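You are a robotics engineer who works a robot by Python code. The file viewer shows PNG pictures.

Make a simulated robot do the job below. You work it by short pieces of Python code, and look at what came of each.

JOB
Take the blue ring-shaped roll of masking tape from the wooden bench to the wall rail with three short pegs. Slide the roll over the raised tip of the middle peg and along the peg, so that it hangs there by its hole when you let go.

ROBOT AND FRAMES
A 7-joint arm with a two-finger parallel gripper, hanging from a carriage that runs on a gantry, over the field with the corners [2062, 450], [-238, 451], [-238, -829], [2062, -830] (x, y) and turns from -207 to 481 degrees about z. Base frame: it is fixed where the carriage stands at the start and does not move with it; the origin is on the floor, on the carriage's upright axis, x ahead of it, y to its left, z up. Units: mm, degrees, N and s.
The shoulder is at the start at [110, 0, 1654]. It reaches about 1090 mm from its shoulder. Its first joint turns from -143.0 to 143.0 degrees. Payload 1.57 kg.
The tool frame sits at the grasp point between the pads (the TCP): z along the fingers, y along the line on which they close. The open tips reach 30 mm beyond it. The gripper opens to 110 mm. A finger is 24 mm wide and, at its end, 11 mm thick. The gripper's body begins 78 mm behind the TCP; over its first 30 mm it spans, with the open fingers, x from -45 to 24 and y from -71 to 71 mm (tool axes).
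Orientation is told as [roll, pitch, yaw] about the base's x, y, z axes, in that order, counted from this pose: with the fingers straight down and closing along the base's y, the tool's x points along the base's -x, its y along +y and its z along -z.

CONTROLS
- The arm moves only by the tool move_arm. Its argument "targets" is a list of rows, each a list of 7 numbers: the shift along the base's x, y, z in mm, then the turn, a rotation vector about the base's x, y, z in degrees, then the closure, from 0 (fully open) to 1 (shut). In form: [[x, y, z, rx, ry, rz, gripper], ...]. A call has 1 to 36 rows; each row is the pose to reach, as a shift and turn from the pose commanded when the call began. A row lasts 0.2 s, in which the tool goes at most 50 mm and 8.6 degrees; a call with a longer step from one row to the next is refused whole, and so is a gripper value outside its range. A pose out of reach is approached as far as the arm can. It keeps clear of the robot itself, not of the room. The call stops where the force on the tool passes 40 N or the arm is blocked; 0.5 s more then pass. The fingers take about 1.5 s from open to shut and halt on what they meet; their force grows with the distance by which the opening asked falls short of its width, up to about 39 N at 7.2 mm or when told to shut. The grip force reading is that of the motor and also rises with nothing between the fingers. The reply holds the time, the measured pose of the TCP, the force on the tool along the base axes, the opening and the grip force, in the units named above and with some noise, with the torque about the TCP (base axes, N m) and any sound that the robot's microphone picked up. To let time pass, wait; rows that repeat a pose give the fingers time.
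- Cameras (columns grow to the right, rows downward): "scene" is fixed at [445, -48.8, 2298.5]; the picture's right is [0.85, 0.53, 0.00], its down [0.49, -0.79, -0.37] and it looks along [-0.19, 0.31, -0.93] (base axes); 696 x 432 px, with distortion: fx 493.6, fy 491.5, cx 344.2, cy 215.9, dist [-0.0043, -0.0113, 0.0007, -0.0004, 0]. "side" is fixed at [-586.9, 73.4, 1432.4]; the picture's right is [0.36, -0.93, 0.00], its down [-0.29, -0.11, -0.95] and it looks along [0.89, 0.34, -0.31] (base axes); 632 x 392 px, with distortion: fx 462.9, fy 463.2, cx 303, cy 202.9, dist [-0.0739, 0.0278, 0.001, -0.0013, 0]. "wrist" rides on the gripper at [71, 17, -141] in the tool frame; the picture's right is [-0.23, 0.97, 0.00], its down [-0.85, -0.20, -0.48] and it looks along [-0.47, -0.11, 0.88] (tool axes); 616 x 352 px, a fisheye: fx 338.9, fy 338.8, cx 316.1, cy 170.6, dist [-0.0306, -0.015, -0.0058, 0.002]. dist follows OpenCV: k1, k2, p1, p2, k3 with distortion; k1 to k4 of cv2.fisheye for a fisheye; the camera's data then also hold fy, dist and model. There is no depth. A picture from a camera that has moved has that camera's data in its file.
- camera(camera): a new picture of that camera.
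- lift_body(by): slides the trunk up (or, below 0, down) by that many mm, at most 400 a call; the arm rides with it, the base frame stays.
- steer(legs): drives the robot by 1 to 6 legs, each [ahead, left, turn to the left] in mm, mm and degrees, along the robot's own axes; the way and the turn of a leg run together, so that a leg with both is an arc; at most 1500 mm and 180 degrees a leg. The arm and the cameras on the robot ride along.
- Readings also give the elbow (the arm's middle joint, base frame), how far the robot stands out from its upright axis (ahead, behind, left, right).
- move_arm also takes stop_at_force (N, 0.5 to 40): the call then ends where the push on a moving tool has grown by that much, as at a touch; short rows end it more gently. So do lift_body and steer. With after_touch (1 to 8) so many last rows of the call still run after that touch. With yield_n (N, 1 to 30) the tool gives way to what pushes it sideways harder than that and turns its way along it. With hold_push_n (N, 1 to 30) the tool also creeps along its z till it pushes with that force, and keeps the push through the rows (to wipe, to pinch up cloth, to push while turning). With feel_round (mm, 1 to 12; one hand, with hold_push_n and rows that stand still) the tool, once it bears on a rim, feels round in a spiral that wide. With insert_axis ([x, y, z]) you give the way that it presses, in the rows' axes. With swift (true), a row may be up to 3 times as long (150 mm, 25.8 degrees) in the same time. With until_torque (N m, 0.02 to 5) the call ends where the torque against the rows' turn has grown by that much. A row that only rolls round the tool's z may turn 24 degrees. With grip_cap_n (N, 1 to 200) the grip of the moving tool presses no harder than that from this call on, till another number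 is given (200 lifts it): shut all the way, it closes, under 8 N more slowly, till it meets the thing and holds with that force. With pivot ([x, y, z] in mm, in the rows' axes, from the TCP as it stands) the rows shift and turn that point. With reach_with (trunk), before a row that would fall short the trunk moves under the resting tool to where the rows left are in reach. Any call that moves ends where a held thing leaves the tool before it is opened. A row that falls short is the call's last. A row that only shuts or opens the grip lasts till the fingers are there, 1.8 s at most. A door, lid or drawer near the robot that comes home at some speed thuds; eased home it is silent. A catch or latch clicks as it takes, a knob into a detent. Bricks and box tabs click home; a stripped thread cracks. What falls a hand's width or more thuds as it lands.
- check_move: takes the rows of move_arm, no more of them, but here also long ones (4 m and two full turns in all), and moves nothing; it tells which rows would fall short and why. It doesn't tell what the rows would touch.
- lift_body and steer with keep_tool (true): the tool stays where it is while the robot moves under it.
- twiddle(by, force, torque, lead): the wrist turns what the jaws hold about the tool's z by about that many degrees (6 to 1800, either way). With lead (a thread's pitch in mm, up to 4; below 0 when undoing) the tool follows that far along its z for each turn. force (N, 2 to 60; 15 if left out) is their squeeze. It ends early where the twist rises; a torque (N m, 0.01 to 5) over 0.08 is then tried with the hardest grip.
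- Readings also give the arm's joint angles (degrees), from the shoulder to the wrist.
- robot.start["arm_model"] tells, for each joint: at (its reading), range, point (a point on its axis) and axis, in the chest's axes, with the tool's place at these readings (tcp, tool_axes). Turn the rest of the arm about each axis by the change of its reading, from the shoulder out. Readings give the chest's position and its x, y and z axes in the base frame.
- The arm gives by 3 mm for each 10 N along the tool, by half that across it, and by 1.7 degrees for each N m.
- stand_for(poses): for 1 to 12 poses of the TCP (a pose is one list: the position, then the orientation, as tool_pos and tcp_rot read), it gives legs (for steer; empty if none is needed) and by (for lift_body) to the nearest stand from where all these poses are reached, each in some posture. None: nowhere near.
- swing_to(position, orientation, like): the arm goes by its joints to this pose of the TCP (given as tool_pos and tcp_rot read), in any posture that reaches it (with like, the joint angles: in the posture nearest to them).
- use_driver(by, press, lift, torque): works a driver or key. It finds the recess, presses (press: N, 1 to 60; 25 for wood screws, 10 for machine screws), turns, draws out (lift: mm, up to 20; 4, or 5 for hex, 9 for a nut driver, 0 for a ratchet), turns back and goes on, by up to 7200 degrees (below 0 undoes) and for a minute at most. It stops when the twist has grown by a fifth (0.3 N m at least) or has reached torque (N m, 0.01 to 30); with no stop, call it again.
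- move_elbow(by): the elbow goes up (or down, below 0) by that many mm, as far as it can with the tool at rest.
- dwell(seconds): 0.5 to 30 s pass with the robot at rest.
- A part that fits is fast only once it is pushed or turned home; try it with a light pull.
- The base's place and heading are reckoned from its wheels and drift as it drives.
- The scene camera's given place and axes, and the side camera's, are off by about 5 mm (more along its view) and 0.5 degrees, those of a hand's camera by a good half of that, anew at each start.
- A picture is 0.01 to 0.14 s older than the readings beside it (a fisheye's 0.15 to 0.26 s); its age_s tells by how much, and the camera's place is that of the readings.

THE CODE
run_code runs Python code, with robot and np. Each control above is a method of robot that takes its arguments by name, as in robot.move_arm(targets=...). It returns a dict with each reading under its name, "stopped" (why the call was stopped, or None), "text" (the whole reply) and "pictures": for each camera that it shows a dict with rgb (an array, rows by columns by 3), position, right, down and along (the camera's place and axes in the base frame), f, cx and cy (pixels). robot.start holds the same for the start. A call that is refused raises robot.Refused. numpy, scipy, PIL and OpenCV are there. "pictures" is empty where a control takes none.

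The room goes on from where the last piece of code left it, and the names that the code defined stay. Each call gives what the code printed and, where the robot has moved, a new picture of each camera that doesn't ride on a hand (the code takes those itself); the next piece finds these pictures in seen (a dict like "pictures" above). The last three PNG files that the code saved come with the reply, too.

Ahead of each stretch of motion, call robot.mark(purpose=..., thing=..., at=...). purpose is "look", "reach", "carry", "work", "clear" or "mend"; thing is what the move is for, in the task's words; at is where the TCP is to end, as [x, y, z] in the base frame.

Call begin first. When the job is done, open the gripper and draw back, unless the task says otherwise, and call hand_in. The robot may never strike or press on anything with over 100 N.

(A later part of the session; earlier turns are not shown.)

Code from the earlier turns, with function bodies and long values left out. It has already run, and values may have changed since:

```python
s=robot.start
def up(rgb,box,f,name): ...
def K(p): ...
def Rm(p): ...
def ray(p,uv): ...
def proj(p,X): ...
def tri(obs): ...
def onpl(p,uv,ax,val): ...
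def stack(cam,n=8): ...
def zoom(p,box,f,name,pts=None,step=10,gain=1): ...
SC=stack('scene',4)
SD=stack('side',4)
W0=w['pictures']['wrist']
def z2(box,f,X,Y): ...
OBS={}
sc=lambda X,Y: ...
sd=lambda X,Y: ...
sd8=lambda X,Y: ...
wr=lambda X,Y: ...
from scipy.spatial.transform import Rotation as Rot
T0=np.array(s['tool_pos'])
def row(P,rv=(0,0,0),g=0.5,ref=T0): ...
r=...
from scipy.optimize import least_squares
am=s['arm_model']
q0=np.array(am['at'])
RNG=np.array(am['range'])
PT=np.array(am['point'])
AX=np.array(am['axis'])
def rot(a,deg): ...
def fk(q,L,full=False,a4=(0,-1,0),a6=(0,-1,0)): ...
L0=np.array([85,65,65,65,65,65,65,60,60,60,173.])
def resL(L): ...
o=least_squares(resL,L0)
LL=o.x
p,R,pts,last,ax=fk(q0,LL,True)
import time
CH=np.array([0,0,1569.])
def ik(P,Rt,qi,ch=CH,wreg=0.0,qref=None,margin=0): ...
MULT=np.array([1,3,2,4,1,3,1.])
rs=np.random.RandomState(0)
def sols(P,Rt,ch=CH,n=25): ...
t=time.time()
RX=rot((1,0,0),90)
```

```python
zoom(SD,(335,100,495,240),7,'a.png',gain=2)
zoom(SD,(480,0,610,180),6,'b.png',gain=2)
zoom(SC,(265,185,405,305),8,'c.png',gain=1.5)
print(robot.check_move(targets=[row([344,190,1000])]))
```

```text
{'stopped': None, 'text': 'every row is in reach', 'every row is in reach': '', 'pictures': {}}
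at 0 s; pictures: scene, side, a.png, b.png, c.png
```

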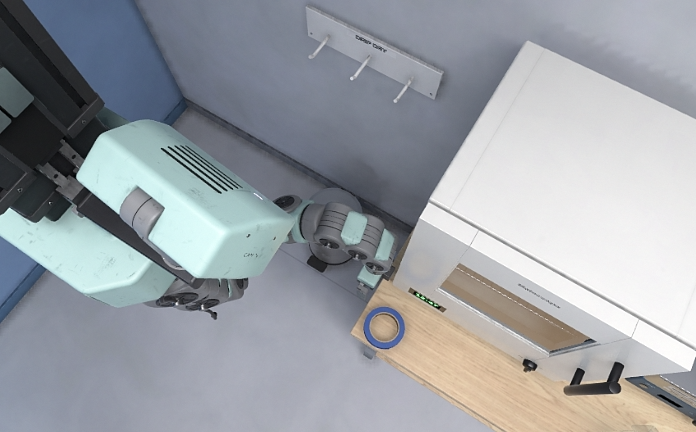

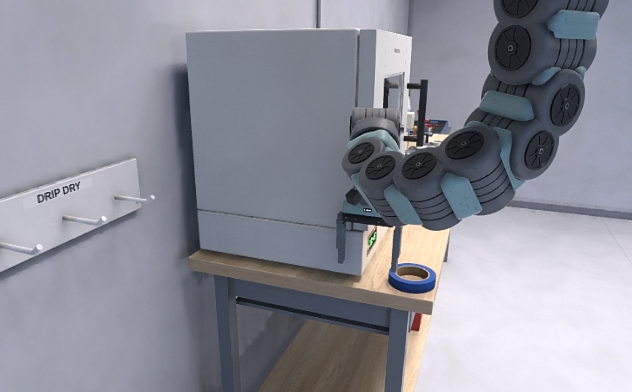

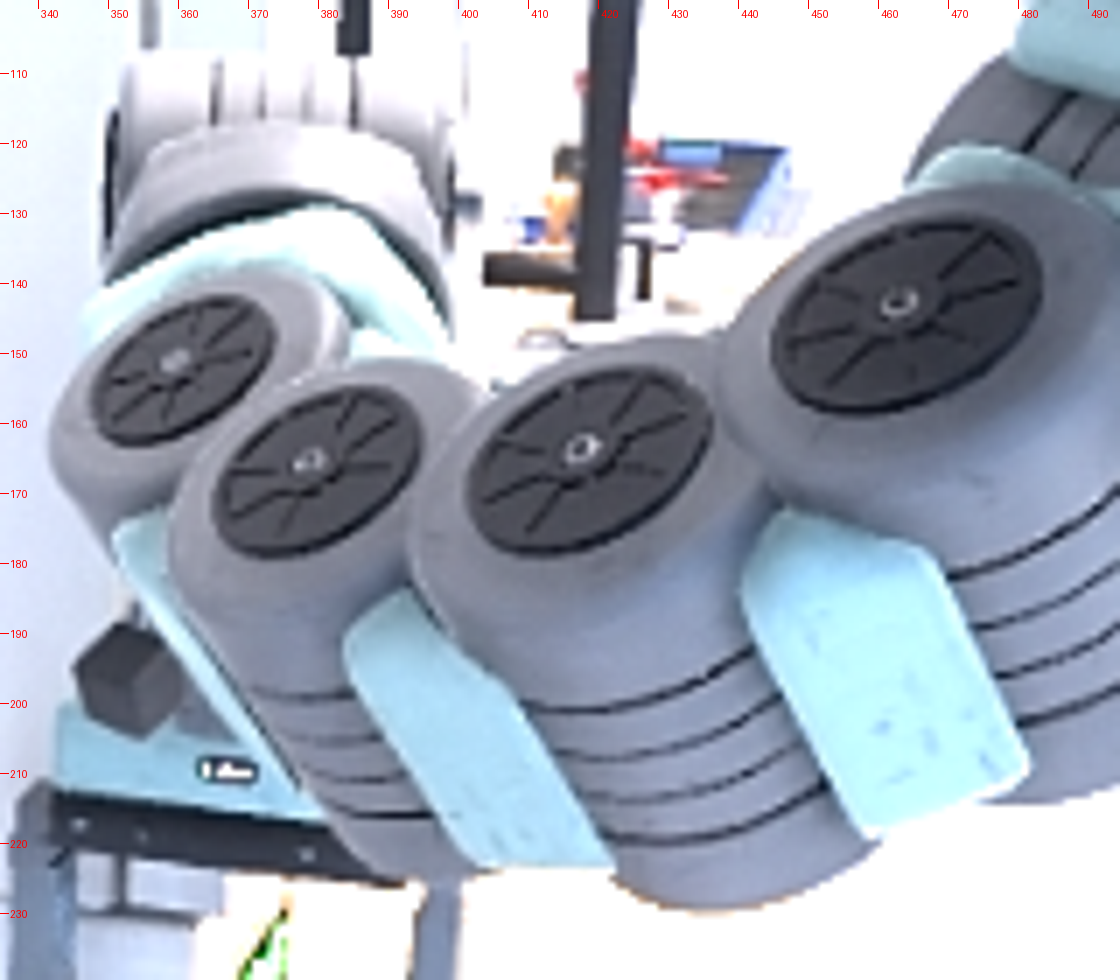

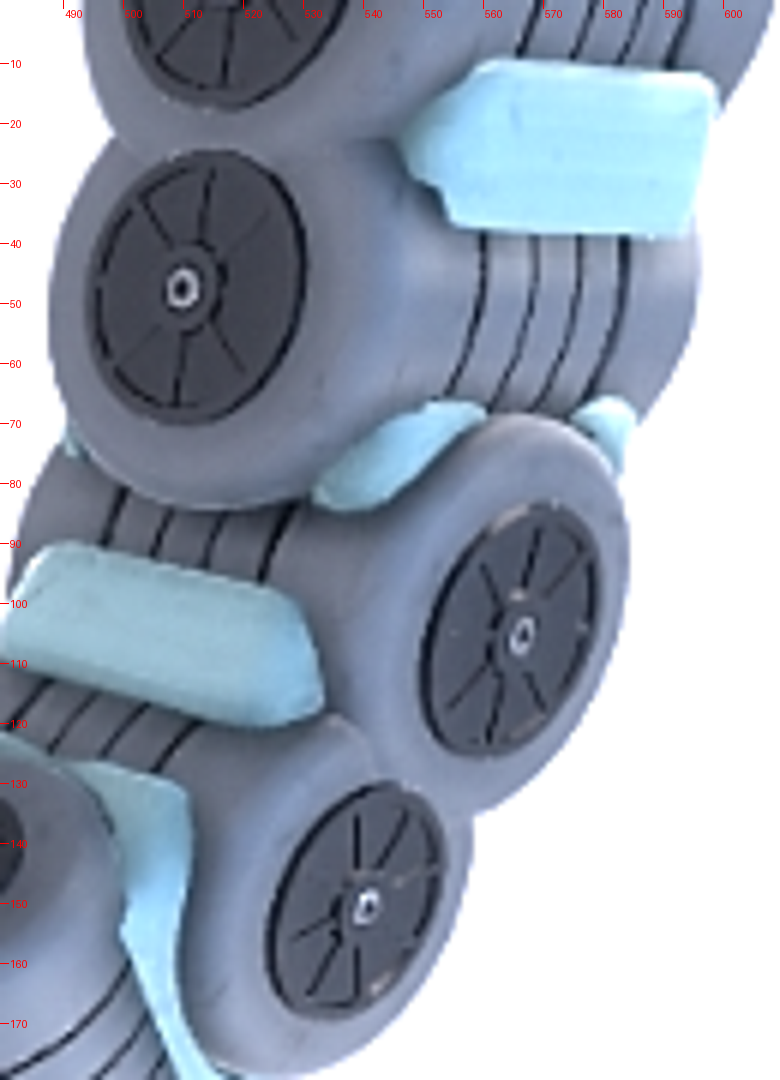

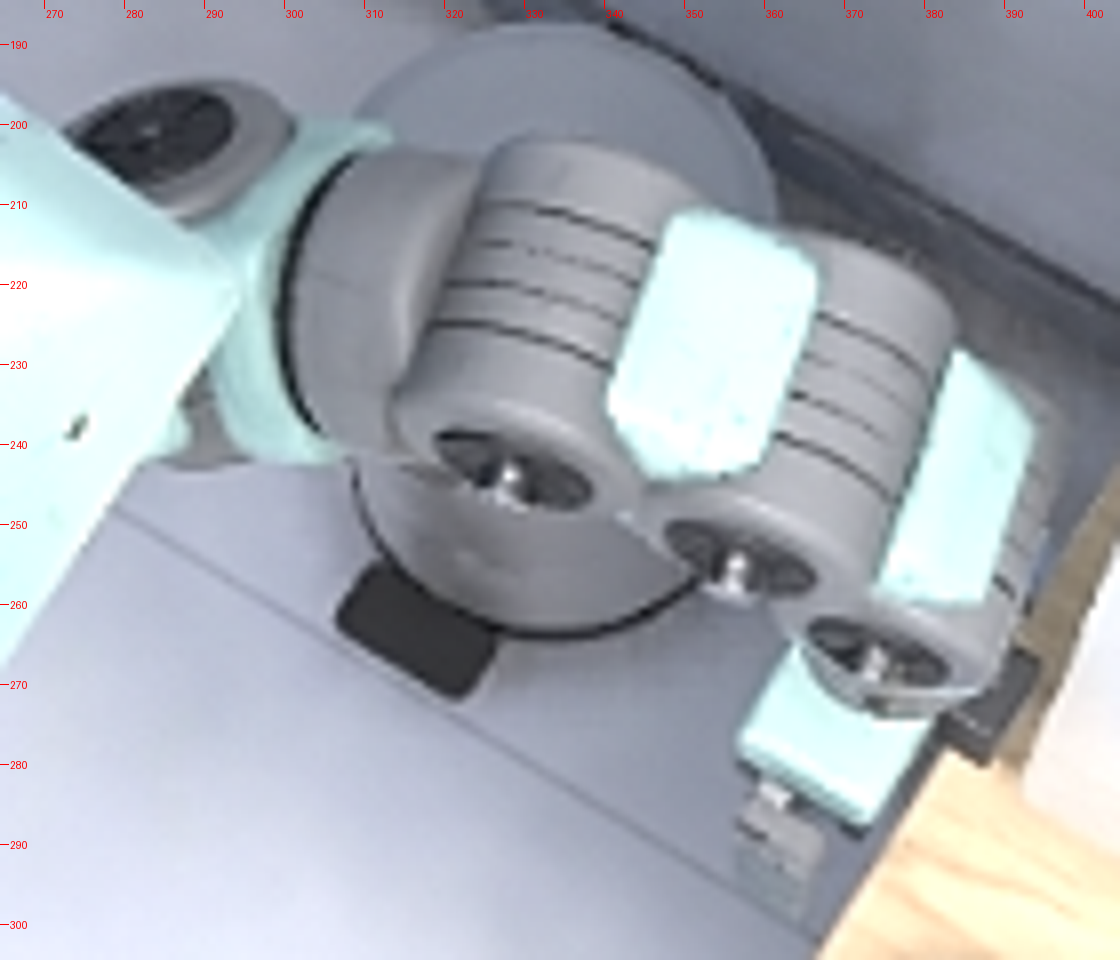

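```python
def corr(p,c):
    q=dict(p);Rr=Rot.from_rotvec(np.radians(c[3:6])).as_matrix()
    R=Rm(p);U,_,Vt=np.linalg.svd(R);R=U@Vt
    q['position']=np.array(p['position'])+c[:3]@R     # in camera axes
    R2=Rr@R
    q['right'],q['down'],q['along']=R2
    return q
p,R,pts,last,ax=fk(q0,LL,True);JP=pts+np.array([0,0.2,1568.9])
a7=lambda X,Y:z2((335,100),7,X,Y);b6=lambda X,Y:z2((480,0),6,X,Y);c8=lambda X,Y:z2((265,185),8,X,Y)
hubs=[('sd',3,-ax[1],b6(182,288)),('sd',4,ax[2],b6(523,636)),('sd',5,ax[2],b6(367,906)),('sd',6,-ax[3],a7(899,301)),('sd',7,-ax[3],a7(582,448)),('sd',8,-ax[3],a7(311,460)),('sd',9,-ax[3],a7(176,360)),
('sc',9,-ax[3],c8(151,131)),('sc',11,ax[5],c8(506,490)),('sc',12,ax[5],c8(733,582)),('sc',13,ax[5],c8(873,671))]
from scipy.ndimage import map_coordinates
def circ(c,r,z,th): return np.c_[c[0]+r*np.cos(th),c[1]+r*np.sin(th),np.full(len(th),z)]
# hand-picked roll edge points: (camera, ring) ; rings: 0 top outer, 1 top blue/core border, 2 bottom outer
RP=[('sc',0,[sc(*a) for a in [(443,465),(630,655),(575,520),(578,785),(311,520)]]),
('sc',1,[sc(*a) for a in [(310,650),(578,650),(443,513),(443,787),(538,553),(348,745)]]),
('sd',0,[sd(*a) for a in [(450,217),(600,231),(720,277),(793,365),(700,452),(560,469),(400,446),(290,395),(231,315)]]),
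('sd',2,[sd(*a) for a in [(560,584),(400,562),(290,514),(700,562),(760,520)]]),
('w',0,[wr(*a) for a in [(400,428),(500,450),(580,495),(640,556)]]),
('w',1,[wr(*a) for a in [(400,494),(480,512),(540,551),(575,592)]]),
('w',2,[wr(*a) for a in [(410,372),(500,387),(580,431),(640,497)]])]
FW=[((-1,-55),wr(331,268)),((1,-55),wr(381,408)),((-1,55),wr(1106,94)),((1,55),wr(1124,250))]
def unpack(x):
    d={};i=0
    for k,n in [('sc',6),('sd',6),('w',6),('hw',14),('roll',5),('bench',4),('rail',10),('oven',4),('fw',1)]:
        d[k]=x[i:i+n];i+=n
    return d
x0=np.r_[np.zeros(18),np.linspace(68,48,14),[423,187,56.5,40.5,24],[354,130,912,38],[6,139,795,1143,711,694,1155,225,1209,1096],[390,292,753,1482],[11.5]]
def resid(x,show=False):
    d=unpack(x);C={'sc':corr(SC,d['sc']),'sd':corr(SD,d['sd']),'w':corr(W0,d['w'])};E={}
    E['prior']=np.r_[d['sc']/[4,4,7,.35,.35,.35],d['sd']/[4,4,7,.35,.35,.35],d['w']/[2.5,2.5,4,.3,.3,.3],np.diff(d['hw'],2)/1.0,(d['fw']-11.5)/1]
    E['hub']=np.concatenate([(proj(C[c],JP[i]+a*d['hw'][i])-uv)/0.6 for c,i,a,uv in hubs])
    cx,cy,ro,ri,h=d['roll'];bx,by,bz,bt=d['bench'];e=[]
    for c,k,uvs in RP:
        z=bz+(h if k<2 else 0);r=ri if k==1 else ro
        for uv in uvs:
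            X=onpl(C[c],uv,2,z);th=np.arctan2(X[1]-cy,X[0]-cx)
            u=proj(C[c],circ((cx,cy),r,z,np.array([th,th+.01])));t=u[1]-u[0];t/=np.linalg.norm(t)
            e.append(((uv-u[0])@[t[1],-t[0]])/0.4)
    E['roll']=np.array(e)
    E['bench']=np.r_[proj(C['sc'],[bx,by,bz])-sc(138,706),proj(C['sd'],[bx,by,bz])-sd(757,682),(proj(C['w'],[bx,by,bz])-wr(102,362))/3,proj(C['sd'],[bx,by,bz-bt])-sd(740,838),(proj(C['w'],[bx,by,bz-bt])-wr(157,298))/3]/0.6
    mx,sp,yb,zb,ybend,yt,ztp,xr,zT,zB=d['rail']
    RPT={'tipM':[mx,yt,ztp],'tipR':[mx+sp,yt,ztp],'tipL':[mx-sp,yt,ztp],'baseM':[mx,yb,zb],'baseR':[mx+sp,yb,zb],'bendM':[mx,ybend,zb],'bendR':[mx+sp,ybend,zb],'bendL':[mx-sp,ybend,zb],'TR':[xr,yb,zT],'BR':[xr,yb,zB]}
    E['rail']=np.concatenate([np.r_[proj(C['sc'],X)-OBS[k][0],proj(C['sd'],X)-OBS[k][1]]/(0.25 if 'tip' in k else 0.7) for k,X in RPT.items()])
    ox,oy,oyb,oz=d['oven']
    E['oven']=np.r_[proj(C['sc'],[ox,oy,oz])-(419.5,218),proj(C['sd'],[ox,oy,oz])-(376,29),proj(C['sc'],[ox,oyb,oz])-(528,41),proj(C['sd'],[ox,oyb,oz])-(186,33)]/1.5
    E['fing']=np.concatenate([(proj(C['w'],T0+[a*d['fw'][0],b,-30])-uv)/1.5 for (a,b),uv in FW])
    if show:
        for k,v in E.items(): print(k,v.round(1))
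    return np.concatenate(list(E.values()))
o=least_squares(resid,x0,loss='soft_l1',x_scale='jac');D=unpack(o.x);resid(o.x,True)
sg=unpack(np.sqrt(np.diag(np.linalg.inv(o.jac.T@o.jac))))
for k in D: print(k,D[k].round(2),sg[k].round(1))
```

```text
prior [ 0.8  0.2  0.8  1.5 -0.5  0.3 -0.2  0.6 -0.8  0.8  0.2 -0.   1.1  1.5  0.2 -0.1 -0.7  0.2 -0.   0.  -0.  -0.1  0.  -0.   0.2  0.3  0.5  0.2 -0.1 -0.3  0.1]
hub [-0.1  0.1 -0.1 -0.4  0.   0.2  0.2  0.2 -0.2 -0.   0.1 -0.  -0.  -0.6  0.2  0.   0.2  0.1  0.4 -0.8 -0.3  0.4]
roll [-0.2 -0.3 -0.8 -0.1 -0.  -0.1  0.3 -0.5 -0.2 -0.5 -0.6  0.  -0.6 -0.3  0.6  0.7  0.6  0.5  1.   0.3 -0.9 -0.8 -0.4 -0.6  0.9  0.2 -0.9 -1.1 -1.5 -0.1 -1.
  0.4  1.6  0.6 -0.1  1.4  3.6]
bench [ 0.2 -1.4 -0.  -2.3 -1.7  0.7 -0.2  0.1 -0.8 -0.1]
rail [ 0.8  0.4  0.1 -0.3 -0.2 -0.2 -0.5 -0.2 -1.1  0.4 -0.2  0.3  1.2 -0.1  0.6 -0.1  0.9 -0.8 -0.1 -0.3 -0.5  0.3  0.4  0.4  0.4 -0.9 -0.9  0.3  0.1 -1.1  0.9
  0.3 -0.2  0.4  0.3 -0.3 -0.4  0.   0.  -0.1]
oven [ 0.3 -0.1  0.3  0.2 -0.2  0.  -0.2 -0.2]
fing [ 0.1 -0.4  0.5 -0.5 -0.6  0.5 -0.3  0.3]
sc [ 3.18  0.95  5.52  0.51 -0.16  0.1 ] [3.6 3.1 3.  0.1 0.2 0.1]
sd [-0.63  2.21 -5.72  0.27  0.05 -0.01] [1.9 1.3 1.7 0.1 0.1 0.2]
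w [ 2.71  3.7   0.81 -0.03 -0.21  0.05] [1.4 1.1 1.5 0.3 0.4 0.2]
hw [63.08 61.53 59.98 58.43 56.88 55.25 53.64 52.01 50.59 49.46 48.78 48.28 47.71 46.82] [5.2 3.5 2.  1.  0.7 0.7 0.7 0.9 1.  1.  1.  1.1 1.3 1.7]
roll [435.7  186.2   56.05  40.92  23.35] [1.2 0.9 0.4 0.4 0.6]
bench [363.1  127.37 899.72  37.48] [1.6 1.4 1.8 1.8]
rail [  11.78  140.2   799.68 1130.    714.73  697.73 1141.74  230.73 1197.73 1082.57] [1.4 0.5 2.3 2.6 2.2 1.8 2.4 2.1 3.  3.3]
oven [ 398.22  291.57  755.35 1475.38] [2.3 2.5 3.6 2.7]
fw [11.61] [0.5]
at 0 s; pictures: none, as the robot has not moved
```

```python
from scipy.interpolate import PchipInterpolator, CubicSpline
G=np.array([435.7,140.2,934.])
reach=[[344,240,999],[352,205,996],[375,170,992],[410,147,988],[435.7,140.2,985]]
def chk(path):
    rows=[row(P) for P in reach]+[row(G)]+[row(P[:3],(P[3],0,0)) for P in path]
    return robot.check_move(targets=rows)['text']
def clear(P):
    # clearance of roll and hand from oven and bench
    R=rot((1,0,0),P[3]);th=np.linspace(0,2*np.pi,40)
    L=np.r_[circ((0,46),56,-34,th),circ((0,46),56,-10,th),[[x,y,z] for x in(-24,45) for y in(-75,75) for z in(78,140)]]
    X=L@R.T+P[:3]
    def db(lo,hi): return np.linalg.norm(np.maximum(0,np.maximum(lo-X,X-hi)),axis=1).min()
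    return round(db(np.array([398,291,900]),np.array([1000,756,1476]))),round(db(np.array([363,127,860]),np.array([2000,800,900])))
paths={
'A':[[435.7,140.2,965,0],[400,140,975,0],[360,150,975,0],[325,175,975,2],[295,220,975,8],[265,280,980,18],[225,360,990,32],[175,440,1005,48],[115,520,1030,65],[55,585,1060,80],[12,625,1085,90],[12,700,1085,90],[12,745,1085,90],[12,745,1050,90],[12,620,1050,90]],
'B':[[435.7,140.2,965,0],[400,140,980,3],[360,150,985,8],[325,175,985,14],[295,220,990,22],[265,280,995,32],[225,360,1005,45],[175,440,1020,58],[115,520,1040,72],[55,585,1065,84],[12,625,1085,90],[12,700,1085,90],[12,745,1085,90],[12,745,1050,90],[12,620,1050,90]]}
for k,p in paths.items():
    print(k,chk(p));print([clear(np.array(P,float)) for P in p])
    q=q0.copy()
    for P in [r+[0] for r in reach]+[[*G,0]]+p:
        for it in range(3): q,e=ik(np.array(P[:3],float),rot((1,0,0),P[3]),q,wreg=0.1)
        print(P,q.round(0),round(e,1))
```

```text
A would fall short: row 11, 12, 13, 14, 15 (row 11: joint 3, 4 at its end (1 is at the shoulder); short by 9.0 mm and 1.0 degrees; another posture of the arm reaches the last pose; with reach_with the robot looks for a place from which the rows are in reach)
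[(49, 31), (49, 41), (47, 41), (45, 41), (49, 48), (77, 72), (117, 114), (167, 169), (227, 224), (287, 281), (330, 325), (330, 325), (330, 325), (330, 315), (330, 315)]
[344, 240, 999, 0] [-46.   1. -26.  34. -63. -39.   7.] 0.0
[352, 205, 996, 0] [-43.  -0. -26.  35. -63. -39.   1.] 0.0
[375, 170, 992, 0] [-36.  -1. -26.  35. -61. -39.  -6.] 0.0
[410, 147, 988, 0] [-26.   0. -25.  34. -59. -39. -10.] 0.0
[435.7, 140.2, 985, 0] [-20.   1. -24.  32. -56. -39. -11.] 0.0
[np.float64(435.7), np.float64(140.2), np.float64(934.0), 0] [-14.  -0. -23.  30. -49. -36.  -7.] 0.0
[435.7, 140.2, 965, 0] [-18.   0. -24.  31. -53. -38. -10.] 0.0
[400, 140, 975, 0] [-26.  -1. -25.  34. -57. -38. -10.] 0.0
[360, 150, 975, 0] [-36.  -2. -26.  35. -59. -38.  -7.] 0.0
[325, 175, 975, 2] [-45.  -3. -28.  37. -59. -38.  -2.] 0.0
[295, 220, 975, 8] [-51.  -3. -36.  37. -65. -34.  -3.] 0.3
[265, 280, 980, 18] [-57.  -4. -36.  37. -52. -33.   5.] 5.1
[225, 360, 990, 32] [-63.  -6. -36.  36. -34. -29.  12.] 0.0
[175, 440, 1005, 48] [-62.  -8. -36.  33. -15. -23.  11.] 0.0
[115, 520, 1030, 65] [-58.  -8. -33.  28.  10. -16.   2.] 0.0
[55, 585, 1060, 80] [-53.  -7. -29.  21.  46. -11. -25.] 0.0
[12, 625, 1085, 90] [-37.  -7. -31.  15.  68. -13. -60.] 0.0
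[12, 700, 1085, 90] [ -5.  -8. -30.   6.  64. -12. -80.] 0.0
[12, 745, 1085, 90] [ 26. -12. -24.   1.  45. -12. -89.] 0.0
[12, 745, 1050, 90] [ 44. -14. -15.   1.  34. -14. -92.] 0.0
[12, 620, 1050, 90] [  0. -16. -29.  15.  37. -22. -66.] 0.0
B would fall short: row 10, 11, 12, 13, 14, 15, 16, 17, 18, 19, 20, 21 (row 10: joint 3, 4 at its end (1 is at the shoulder); short by 41.0 mm and 6.0 degrees; another posture of the arm reaches the last pose; with reach_with the robot looks for a place from which the rows are in reach)
[(49, 31), (47, 46), (43, 50), (42, 52), (48, 67), (77, 90), (117, 129), (167, 173), (227, 223), (287, 281), (330, 325), (330, 325), (330, 325), (330, 315), (330, 315)]
[344, 240, 999, 0] [-46.   1. -26.  34. -63. -39.   7.] 0.0
[352, 205, 996, 0] [-43.  -0. -26.  35. -63. -39.   1.] 0.0
[375, 170, 992, 0] [-36.  -1. -26.  35. -61. -39.  -6.] 0.0
[410, 147, 988, 0] [-26.   0. -25.  34. -59. -39. -10.] 0.0
[435.7, 140.2, 985, 0] [-20.   1. -24.  32. -56. -39. -11.] 0.0
[np.float64(435.7), np.float64(140.2), np.float64(934.0), 0] [-14.  -0. -23.  30. -49. -36.  -7.] 0.0
[435.7, 140.2, 965, 0] [-18.   0. -24.  31. -53. -38. -10.] 0.0
[400, 140, 980, 3] [-25.  -1. -25.  34. -55. -39. -13.] 0.0
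[360, 150, 985, 8] [-31.  -2. -32.  37. -62. -37. -19.] 0.0
[325, 175, 985, 14] [-33.  -3. -36.  37. -60. -35. -20.] 18.5
[295, 220, 990, 22] [-36.  -5. -36.  37. -48. -35. -14.] 30.6
[265, 280, 995, 32] [-30.  -8.  22.  37.  54. -27.  70.] 2.6
[225, 360, 1005, 45] [-51.  -9.  16.  35.  40. -21.  76.] 0.0
[175, 440, 1020, 58] [-74.  -8.   7.  32.  21. -15.  81.] 0.0
[115, 520, 1040, 72] [-86.  -5.  -2.  28.   8.  -8.  77.] 0.0
[55, 585, 1065, 84] [-90.  -2.  -7.  23.   3.  -1.  73.] 0.0
[12, 625, 1085, 90] [-89.   1. -10.  19.   1.   4.  68.] 0.0
[12, 700, 1085, 90] [-85.   6. -11.  14.   4.   6.  66.] 0.0
[12, 745, 1085, 90] [-84.  10. -10.   9.   9.   8.  65.] 0.0
[12, 745, 1050, 90] [-88.  12.  -7.   5.  11.  12.  70.] 0.0
[12, 620, 1050, 90] [-91.   2.  -8.  17.   7.   6.  67.] 0.0
at 0 s; pictures: scene, side
```

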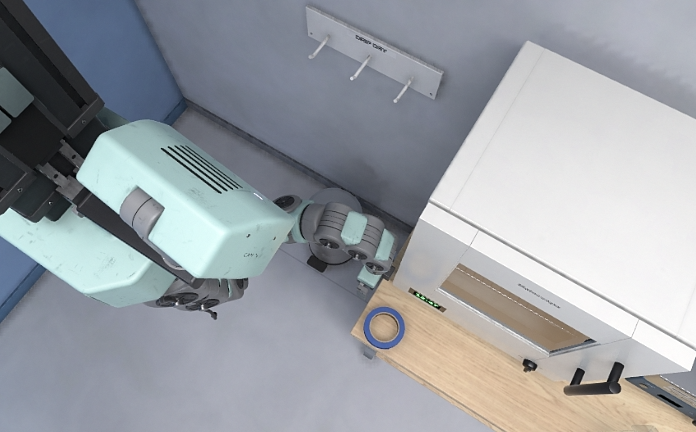

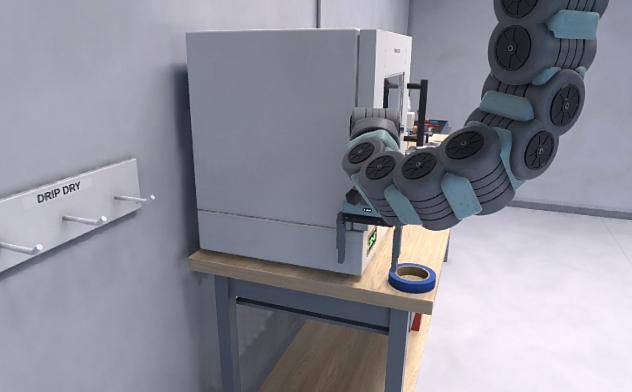

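```python
pC=[[435.7,140.2,955,0],[405,141,965,0],[362,152,965,0],[325,180,962,0],[298,225,958,2],[272,290,958,12],[235,370,965,27],[185,450,985,44],[122,525,1015,62],[58,588,1055,80],[12,625,1085,90],[12,700,1085,90],[12,745,1085,90],[12,745,1050,90],[12,620,1050,90]]
print(chk(pC));print([clear(np.array(P,float)) for P in pC])
def smooth(way,vmax=36,wmax=6.5,nmin=4):
    W=np.array(way,float)
    d=np.maximum(np.linalg.norm(np.diff(W[:,:3],axis=0),axis=1)/vmax,np.linalg.norm(np.diff(W[:,3:6],axis=0),axis=1)/wmax)
    u=np.r_[0,np.cumsum(d)];f=PchipInterpolator(u,W,axis=0)
    n=nmin
    while True:
        k=np.arange(n);v=np.minimum(1,np.minimum(k+0.7,n-k-0.3)/3.0)
        if v.sum()>=u[-1]: break
        n+=1
    return f(np.cumsum(v)/v.sum()*u[-1])
way=[[*T0,0,0,0,0.0]]+[[*P,0,0,0,g] for P,g in zip(reach,[.12,.26,.4,.52,.58])]
S=smooth(way,30);rows=[row(p[:3],p[3:6],float(p[6])) for p in S]
print(S.round(2));print(robot.check_move(targets=rows)['text'])
```

```text
every row is in reach
[(49, 21), (48, 31), (44, 31), (42, 28), (46, 27), (70, 48), (107, 89), (157, 148), (220, 214), (284, 277), (330, 325), (330, 325), (330, 325), (330, 315), (330, 315)]
[[343.9  270.02 999.67   0.     0.     0.     0.02]
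 [343.94 253.71 999.39   0.     0.     0.     0.07]
 [345.27 228.08 998.29   0.     0.     0.     0.17]
 [353.64 200.79 995.58   0.     0.     0.     0.28]
 [369.3  176.19 992.84   0.     0.     0.     0.37]
 [390.39 157.39 990.14   0.     0.     0.     0.46]
 [413.44 145.75 987.6    0.     0.     0.     0.53]
 [429.   141.37 985.79   0.     0.     0.     0.57]
 [435.7  140.2  985.     0.     0.     0.     0.58]]
every row is in reach
at 0 s; pictures: scene, side
```

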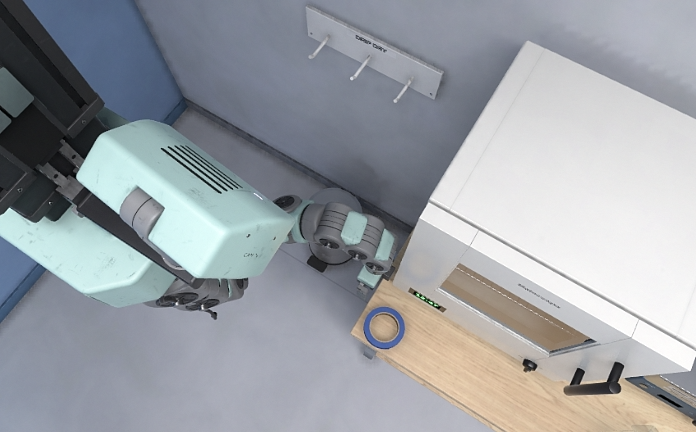

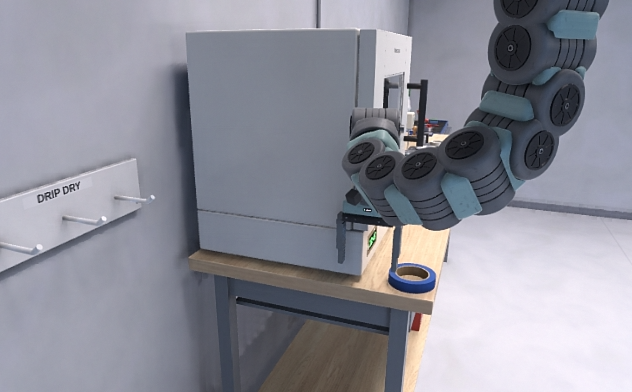

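```python
robot.mark(purpose='reach',thing='blue roll of masking tape',at=[435.7,140.2,934])
r=robot.move_arm(targets=rows);print(r['text'],r['stopped'],list(r['pictures']))
CMD=S[-1][:3].copy();R1=r
W1=robot.camera(camera='wrist')['pictures']['wrist']
th=np.linspace(0,2*np.pi,60)
cx,cy,ro,ri,h=D['roll'];bz=D['bench'][2]
ring=np.r_[circ((cx,cy),ro,bz+h,th),circ((cx,cy),ri,bz+h,th),circ((cx,cy),ro,bz,th)]
zoom(W1,(0,0,616,352),2,'a.png',pts=proj(corr(W1,D['w']),ring),step=50)
```

```text
clock: 3.0
tool_pos: [434.5, 140.9, 985.2]
tcp_rot: [-0.1, 0.1, 0.2]
wrist_force: [0.6, -0.1, -0.2]
moment: [-0.02, 0.0, -0.05]
width: 45.1
grip_force: 0.1
joint angles: [-17.0, 0.8, -29.5, 31.5, -65.5, -36.6, -15.5]
elbow: [226.8, 198.1, 1246.1]
joints allow a turn about the tool's z of: [190.0, -160.0]
trunk travel left (down, up): [-507.0, 88.0]
robot x, y, heading: [-2.8, 1.0, 0.1]
stands out: [497.0, 140.0, 271.0, 100.0]
chest position: [-0.2, 0.6, 1568.8]
chest axes: [[1.0, 0.0, 0.0], [0.0, 1.0, 0.0], [0.0, 0.0, 1.0]] None []
at 3 s; pictures: scene, side, a.png
```

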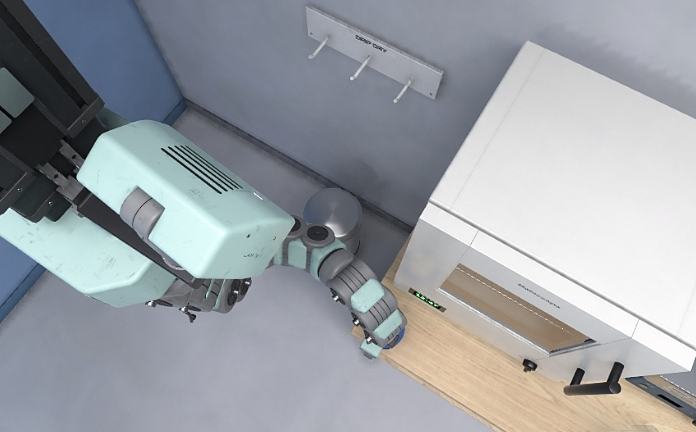

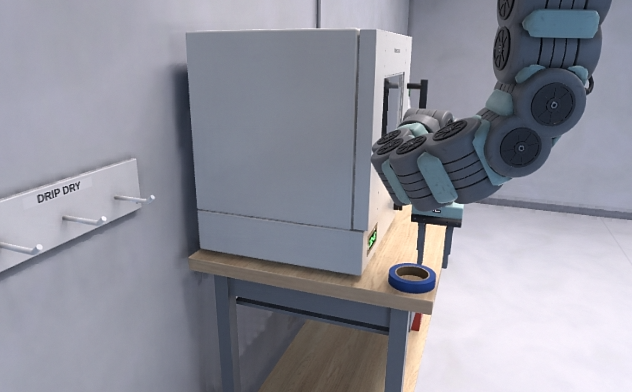

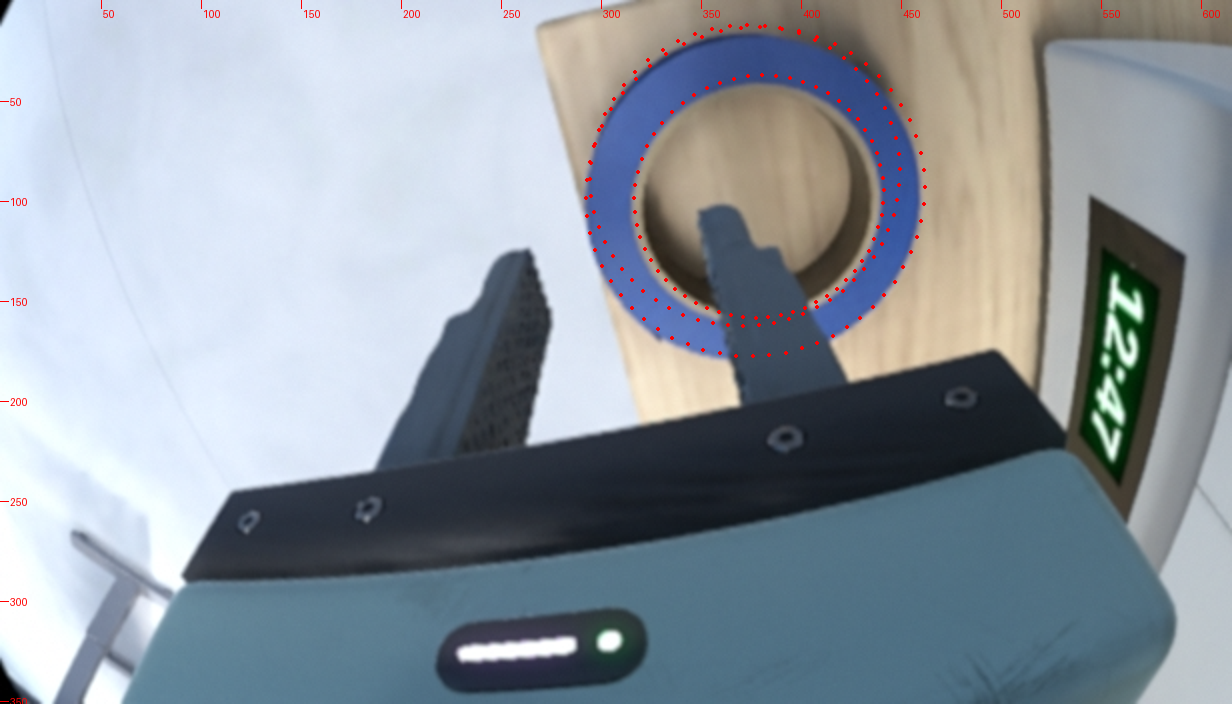

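```python
def blueness(p):
    a=np.asarray(p['rgb']).astype(float);return (a[...,2]-a[...,0])
def edge(p,B,P0,P1,sign):
    u=proj(p,[P0,P1]);t=np.linspace(0,1,81);uv=u[0]+t[:,None]*(u[1]-u[0])
    v=map_coordinates(B,[uv[:,1],uv[:,0]],order=1)
    a,b=v[:12].mean(),v[-12:].mean()
    if sign*(b-a)<50: return None
    i=np.argmax(sign*(v-(a+b)/2)>0);return uv[i]*.5+uv[i-1]*.5
Wc=corr(W1,D['w']);B=blueness(W1);e0=[];e1=[]
for a in np.radians(np.arange(40,320,14)):
    f=lambda r:circ((cx+1,cy),r,bz+h,np.array([a]))[0]
    u=edge(Wc,B,f(ro-7),f(ro+6),-1)
    if u is not None and not (170<np.degrees(a)<265): e0.append(u)
    u=edge(Wc,B,f(ri-6),f(ri+6),1)
    if u is not None: e1.append(u)
FW1=[((-1,-22.5),(264,123.5)),((1,-22.5),(275.3,160.5)),((-1,22.5),(348.3,104.5))]
T1=np.array(R1['tool_pos'])
def resid2(x,show=False):
    d=unpack(x[:-6]);C=corr(W1,d['w']+x[-6:]);cx,cy,ro,ri,h=d['roll'];bx,by,bz,bt=d['bench']
    e=[(np.linalg.norm(onpl(C,u,2,bz+h)[:2]-[cx,cy])-r)/0.4 for us,r in((e0,ro),(e1,ri)) for u in us]
    f=np.concatenate([(proj(C,T1+[a*d['fw'][0],b,-30])-uv)/1.5 for (a,b),uv in FW1])
    c=(proj(C,[bx,by,bz])-(267.5,12.5))/1.5
    if show: print(np.round(e,1),f.round(1),c.round(1))
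    return np.r_[resid(x[:-6],show),e,f,c,x[-6:]/[.5,.5,.5,.1,.1,.1]]
o2=least_squares(resid2,np.r_[o.x,np.zeros(6)],loss='soft_l1',x_scale='jac');D2=unpack(o2.x[:-6]);resid2(o2.x,True)
for k in D2: print(k,D2[k].round(2))
print(o2.x[-6:].round(2))
zoom(W1,(230,0,490,200),5,'a.png',pts=np.r_[e0,e1,[u for _,u in FW1]],step=20)
```

```text
[ 0.1 -0.7 -0.4 -0.6 -0.6 -0.4  0.8  0.5  0.4  0.8 -1.1 -1.4  0.2  0.7  0.3  0.3  0.2  0.3 -0.2 -0.2 -0.  -0.2 -0.6 -0.4 -0.5  0.   0.  -0.1 -0.1  0.7  0.5
  0.6  0.5] [ 0.6 -0.4  0.6 -0.2 -1.3  0.7] [-0.2  0. ]
prior [ 0.3 -0.1  0.4  1.7 -0.8  0.3 -0.2  0.5 -0.9  1.   0.1  0.1  0.8  1.4  0.1  0.2 -1.7  0.8 -0.  -0.  -0.  -0.2 -0.1  0.   0.3  0.4  0.6  0.2 -0.1 -0.3  0.2]
hub [-0.2  0.1 -0.1 -0.2 -0.2  0.2  0.1  0.1 -0.2 -0.1  0.3 -0.2  0.2 -0.9  0.2 -0.1  0.1 -0.1  0.1 -1.  -0.8  0.3]
roll [-0.3 -0.2 -0.7 -0.  -0.1  0.   0.7 -0.2  0.1 -0.1 -0.4  0.2 -0.4 -0.2  0.7  0.7  0.6  0.4  0.9  0.2 -0.5 -0.5 -0.2 -0.2  1.1 -0.4 -1.5 -1.8 -2.3  0.4 -0.6
  0.8  2.   0.3 -0.4  1.   2.9]
bench [ 0.3 -1.4 -0.1 -2.  -1.4  0.6 -0.3  0.1 -0.7 -0.1]
rail [ 0.9  0.4  0.1 -0.4 -0.3 -0.1 -0.6 -0.4 -1.1  0.2 -0.1  0.5  1.2 -0.1  0.6 -0.2  0.8 -0.8 -0.2 -0.4 -0.5  0.3  0.4  0.4  0.4 -0.8 -1.   0.3  0.1 -1.1  0.9
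  0.5 -0.2  0.6  0.3 -0.4 -0.5  0.1 -0.  -0.1]
oven [ 0.4 -0.1  0.3  0.2 -0.3  0.1 -0.3 -0.3]
fing [ 0.1 -0.7  0.4 -0.7 -0.7  0.7 -0.5  0.6]
sc [ 1.17 -0.33  2.95  0.6  -0.28  0.1 ]
sd [-0.81  1.83 -6.55  0.34  0.04  0.04]
w [ 1.88  3.48  0.42  0.05 -0.51  0.24]
hw [63.08 61.58 60.07 58.56 57.05 55.36 53.54 51.73 50.24 49.19 48.74 48.5  48.14 47.45]
roll [437.55 185.84  56.21  41.36  23.8 ]
bench [364.66 126.92 897.37  37.12]
rail [  12.27  140.49  801.24 1128.34  716.05  698.98 1140.22  231.76 1196.14 1080.6 ]
oven [ 398.77  291.94  756.96 1474.73]
fw [11.68]
[ 0.15 -0.75 -0.07 -0.09 -0.03  0.01]
at 3 s; pictures: a.png
```

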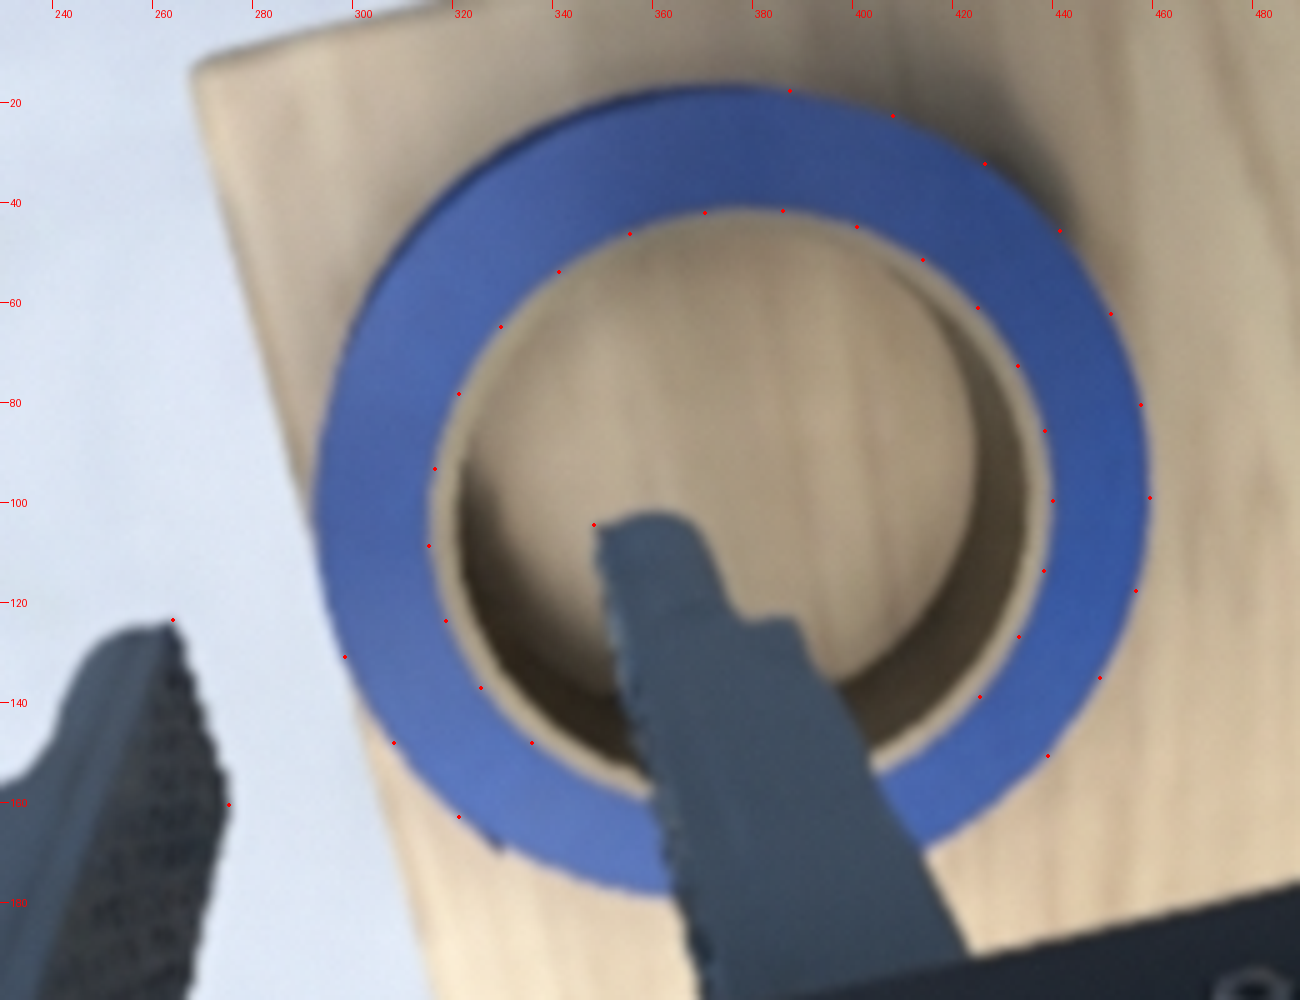

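```python
robot.mark(purpose='reach',thing='blue roll of masking tape',at=[437.4,139.8,932.5])
d=np.array([2.3,-0.7,-52.5])
rows=[[d[0]*min(1,k*1.6),d[1]*min(1,k*1.6),d[2]*k,0,0,0,.58] for k in (.15,.45,.75,.93,1)]+[[*d,0,0,0,1.0]]
r=robot.move_arm(targets=[list(map(float,x)) for x in rows],grip_cap_n=30);print(r['text'],r['stopped'])
CMD=CMD+d;R2=r
W2=robot.camera(camera='wrist')['pictures']['wrist']
cx,cy,ro,ri,h=D2['roll'];bz=D2['bench'][2]
ring=np.r_[circ((cx,cy),ro,bz+h,th),circ((cx,cy),ri,bz+h,th)]
zoom(W2,(0,0,616,352),2,'a.png',pts=proj(corr(W2,D2['w']),ring),step=50)
zoom(robot.camera(camera='side')['pictures']['side'],(350,200,490,320),8,'b.png')
```

```text
clock: 5.7
tool_pos: [438.3, 141.1, 932.8]
tcp_rot: [0.0, 0.0, 0.0]
wrist_force: [0.3, 0.1, 0.5]
moment: [0.0, -0.04, 0.02]
width: 17.7
grip_force: 25.7
joint angles: [-7.8, -0.8, -29.1, 28.4, -59.7, -33.4, -12.6]
elbow: [227.7, 185.8, 1223.6]
joints allow a turn about the tool's z of: [180.0, -170.0]
trunk travel left (down, up): [-507.0, 88.0]
robot x, y, heading: [-2.8, 1.0, 0.1]
stands out: [498.0, 140.0, 260.0, 100.0]
chest position: [-0.2, 0.6, 1568.8]
chest axes: [[1.0, 0.0, 0.0], [0.0, 1.0, 0.0], [0.0, 0.0, 1.0]] None
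at 6 s; pictures: scene, side, a.png, b.png
```

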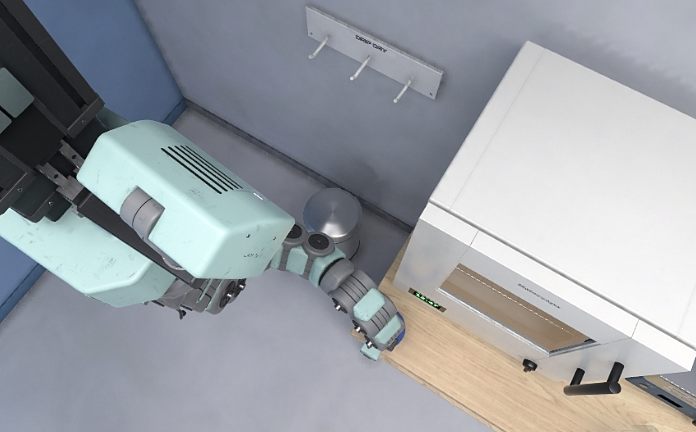

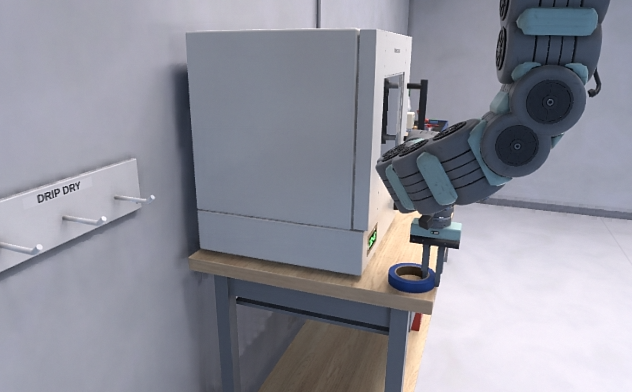

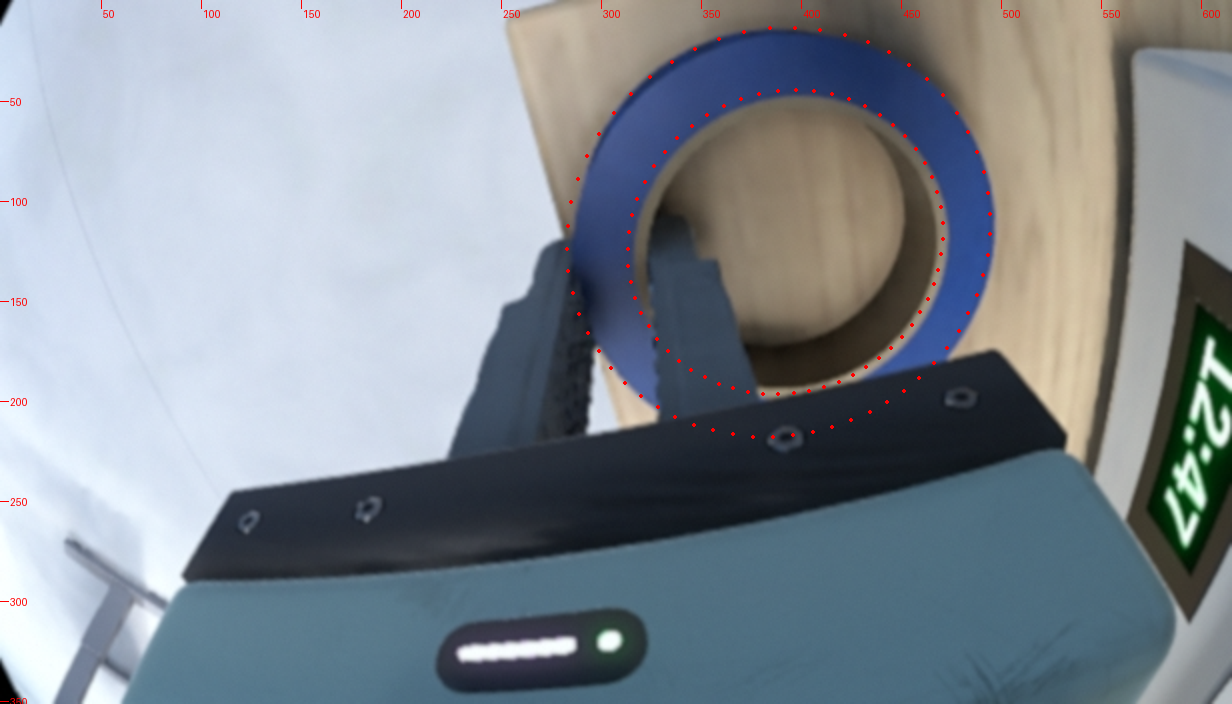

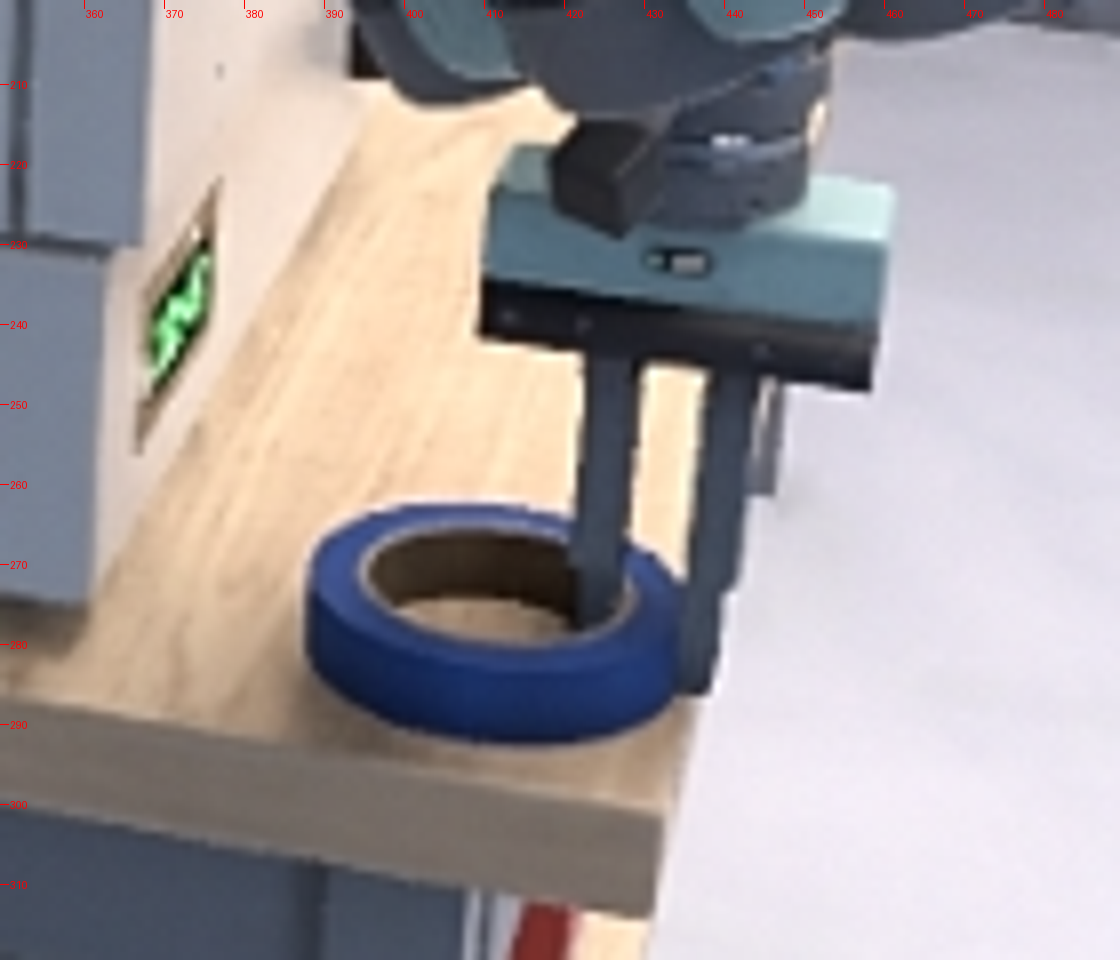

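```python
pC=[[*CMD,0],[436,139.6,955,0],[405,141,966,0],[362,152,965,0],[325,180,962,0],[298,225,959,2],[272,290,959,12],[235,370,967,27],[185,448,987,44],[122,520,1017,62],[58,580,1055,80],[12,625,1081,90]]
S=smooth([[*P[:3],P[3],0,0,1] for P in pC],36,6)
rows=[row(p[:3],p[3:6],1.0,CMD) for p in S];print(len(rows));print(S.round(1))
print([clear(p[:4]) for p in S])
ext=[row(P,(90,0,0),1.0,CMD) for P in ([12,700,1081],[12,745,1081],[12,745,1046],[12,620,1046])]
print(robot.check_move(targets=rows+ext)['text'])
```

```text
24
[[ 437.7  139.5  942.4    0.     0.     0.     1. ]
 [ 433.9  139.7  957.7    0.     0.     0.     1. ]
 [ 401.4  141.3  966.     0.     0.     0.     1. ]
 [ 367.2  150.   965.2    0.     0.     0.     1. ]
 [ 337.3  167.8  963.2    0.     0.     0.     1. ]
 [ 314.8  193.7  960.8    0.3    0.     0.     1. ]
 [ 298.1  224.9  959.     2.     0.     0.     1. ]
 [ 284.7  257.   959.     6.1    0.     0.     1. ]
 [ 272.2  289.6  959.    11.9    0.     0.     1. ]
 [ 258.4  321.4  960.6   17.6    0.     0.     1. ]
 [ 244.   352.5  964.4   23.5    0.     0.     1. ]
 [ 228.6  381.6  968.9   29.4    0.     0.     1. ]
 [ 212.   409.   975.2   35.2    0.     0.     1. ]
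 [ 194.5  435.   982.9   41.     0.     0.     1. ]
 [ 175.8  459.9  991.    46.8    0.     0.     1. ]
 [ 155.6  483.9 1000.3   52.6    0.     0.     1. ]
 [ 134.7  506.7 1010.4   58.4    0.     0.     1. ]
 [ 114.1  527.9 1021.3   64.3    0.     0.     1. ]
 [  93.8  547.1 1033.3   70.2    0.     0.     1. ]
 [  73.2  565.8 1045.9   76.1    0.     0.     1. ]
 [  51.6  586.2 1058.7   81.5    0.     0.     1. ]
 [  31.   606.2 1070.4   86.1    0.     0.     1. ]
 [  17.6  619.5 1077.9   88.9    0.     0.     1. ]
 [  12.   625.  1081.    90.     0.     0.     1. ]]
[(50, 8), (49, 24), (48, 32), (44, 31), (42, 29), (42, 27), (46, 28), (57, 37), (70, 49), (84, 63), (98, 80), (113, 97), (130, 117), (148, 138), (166, 160), (186, 184), (207, 203), (228, 222), (248, 241), (269, 261), (290, 283), (311, 304), (324, 318), (330, 324)]
every row is in reach
at 6 s; pictures: scene, side
```

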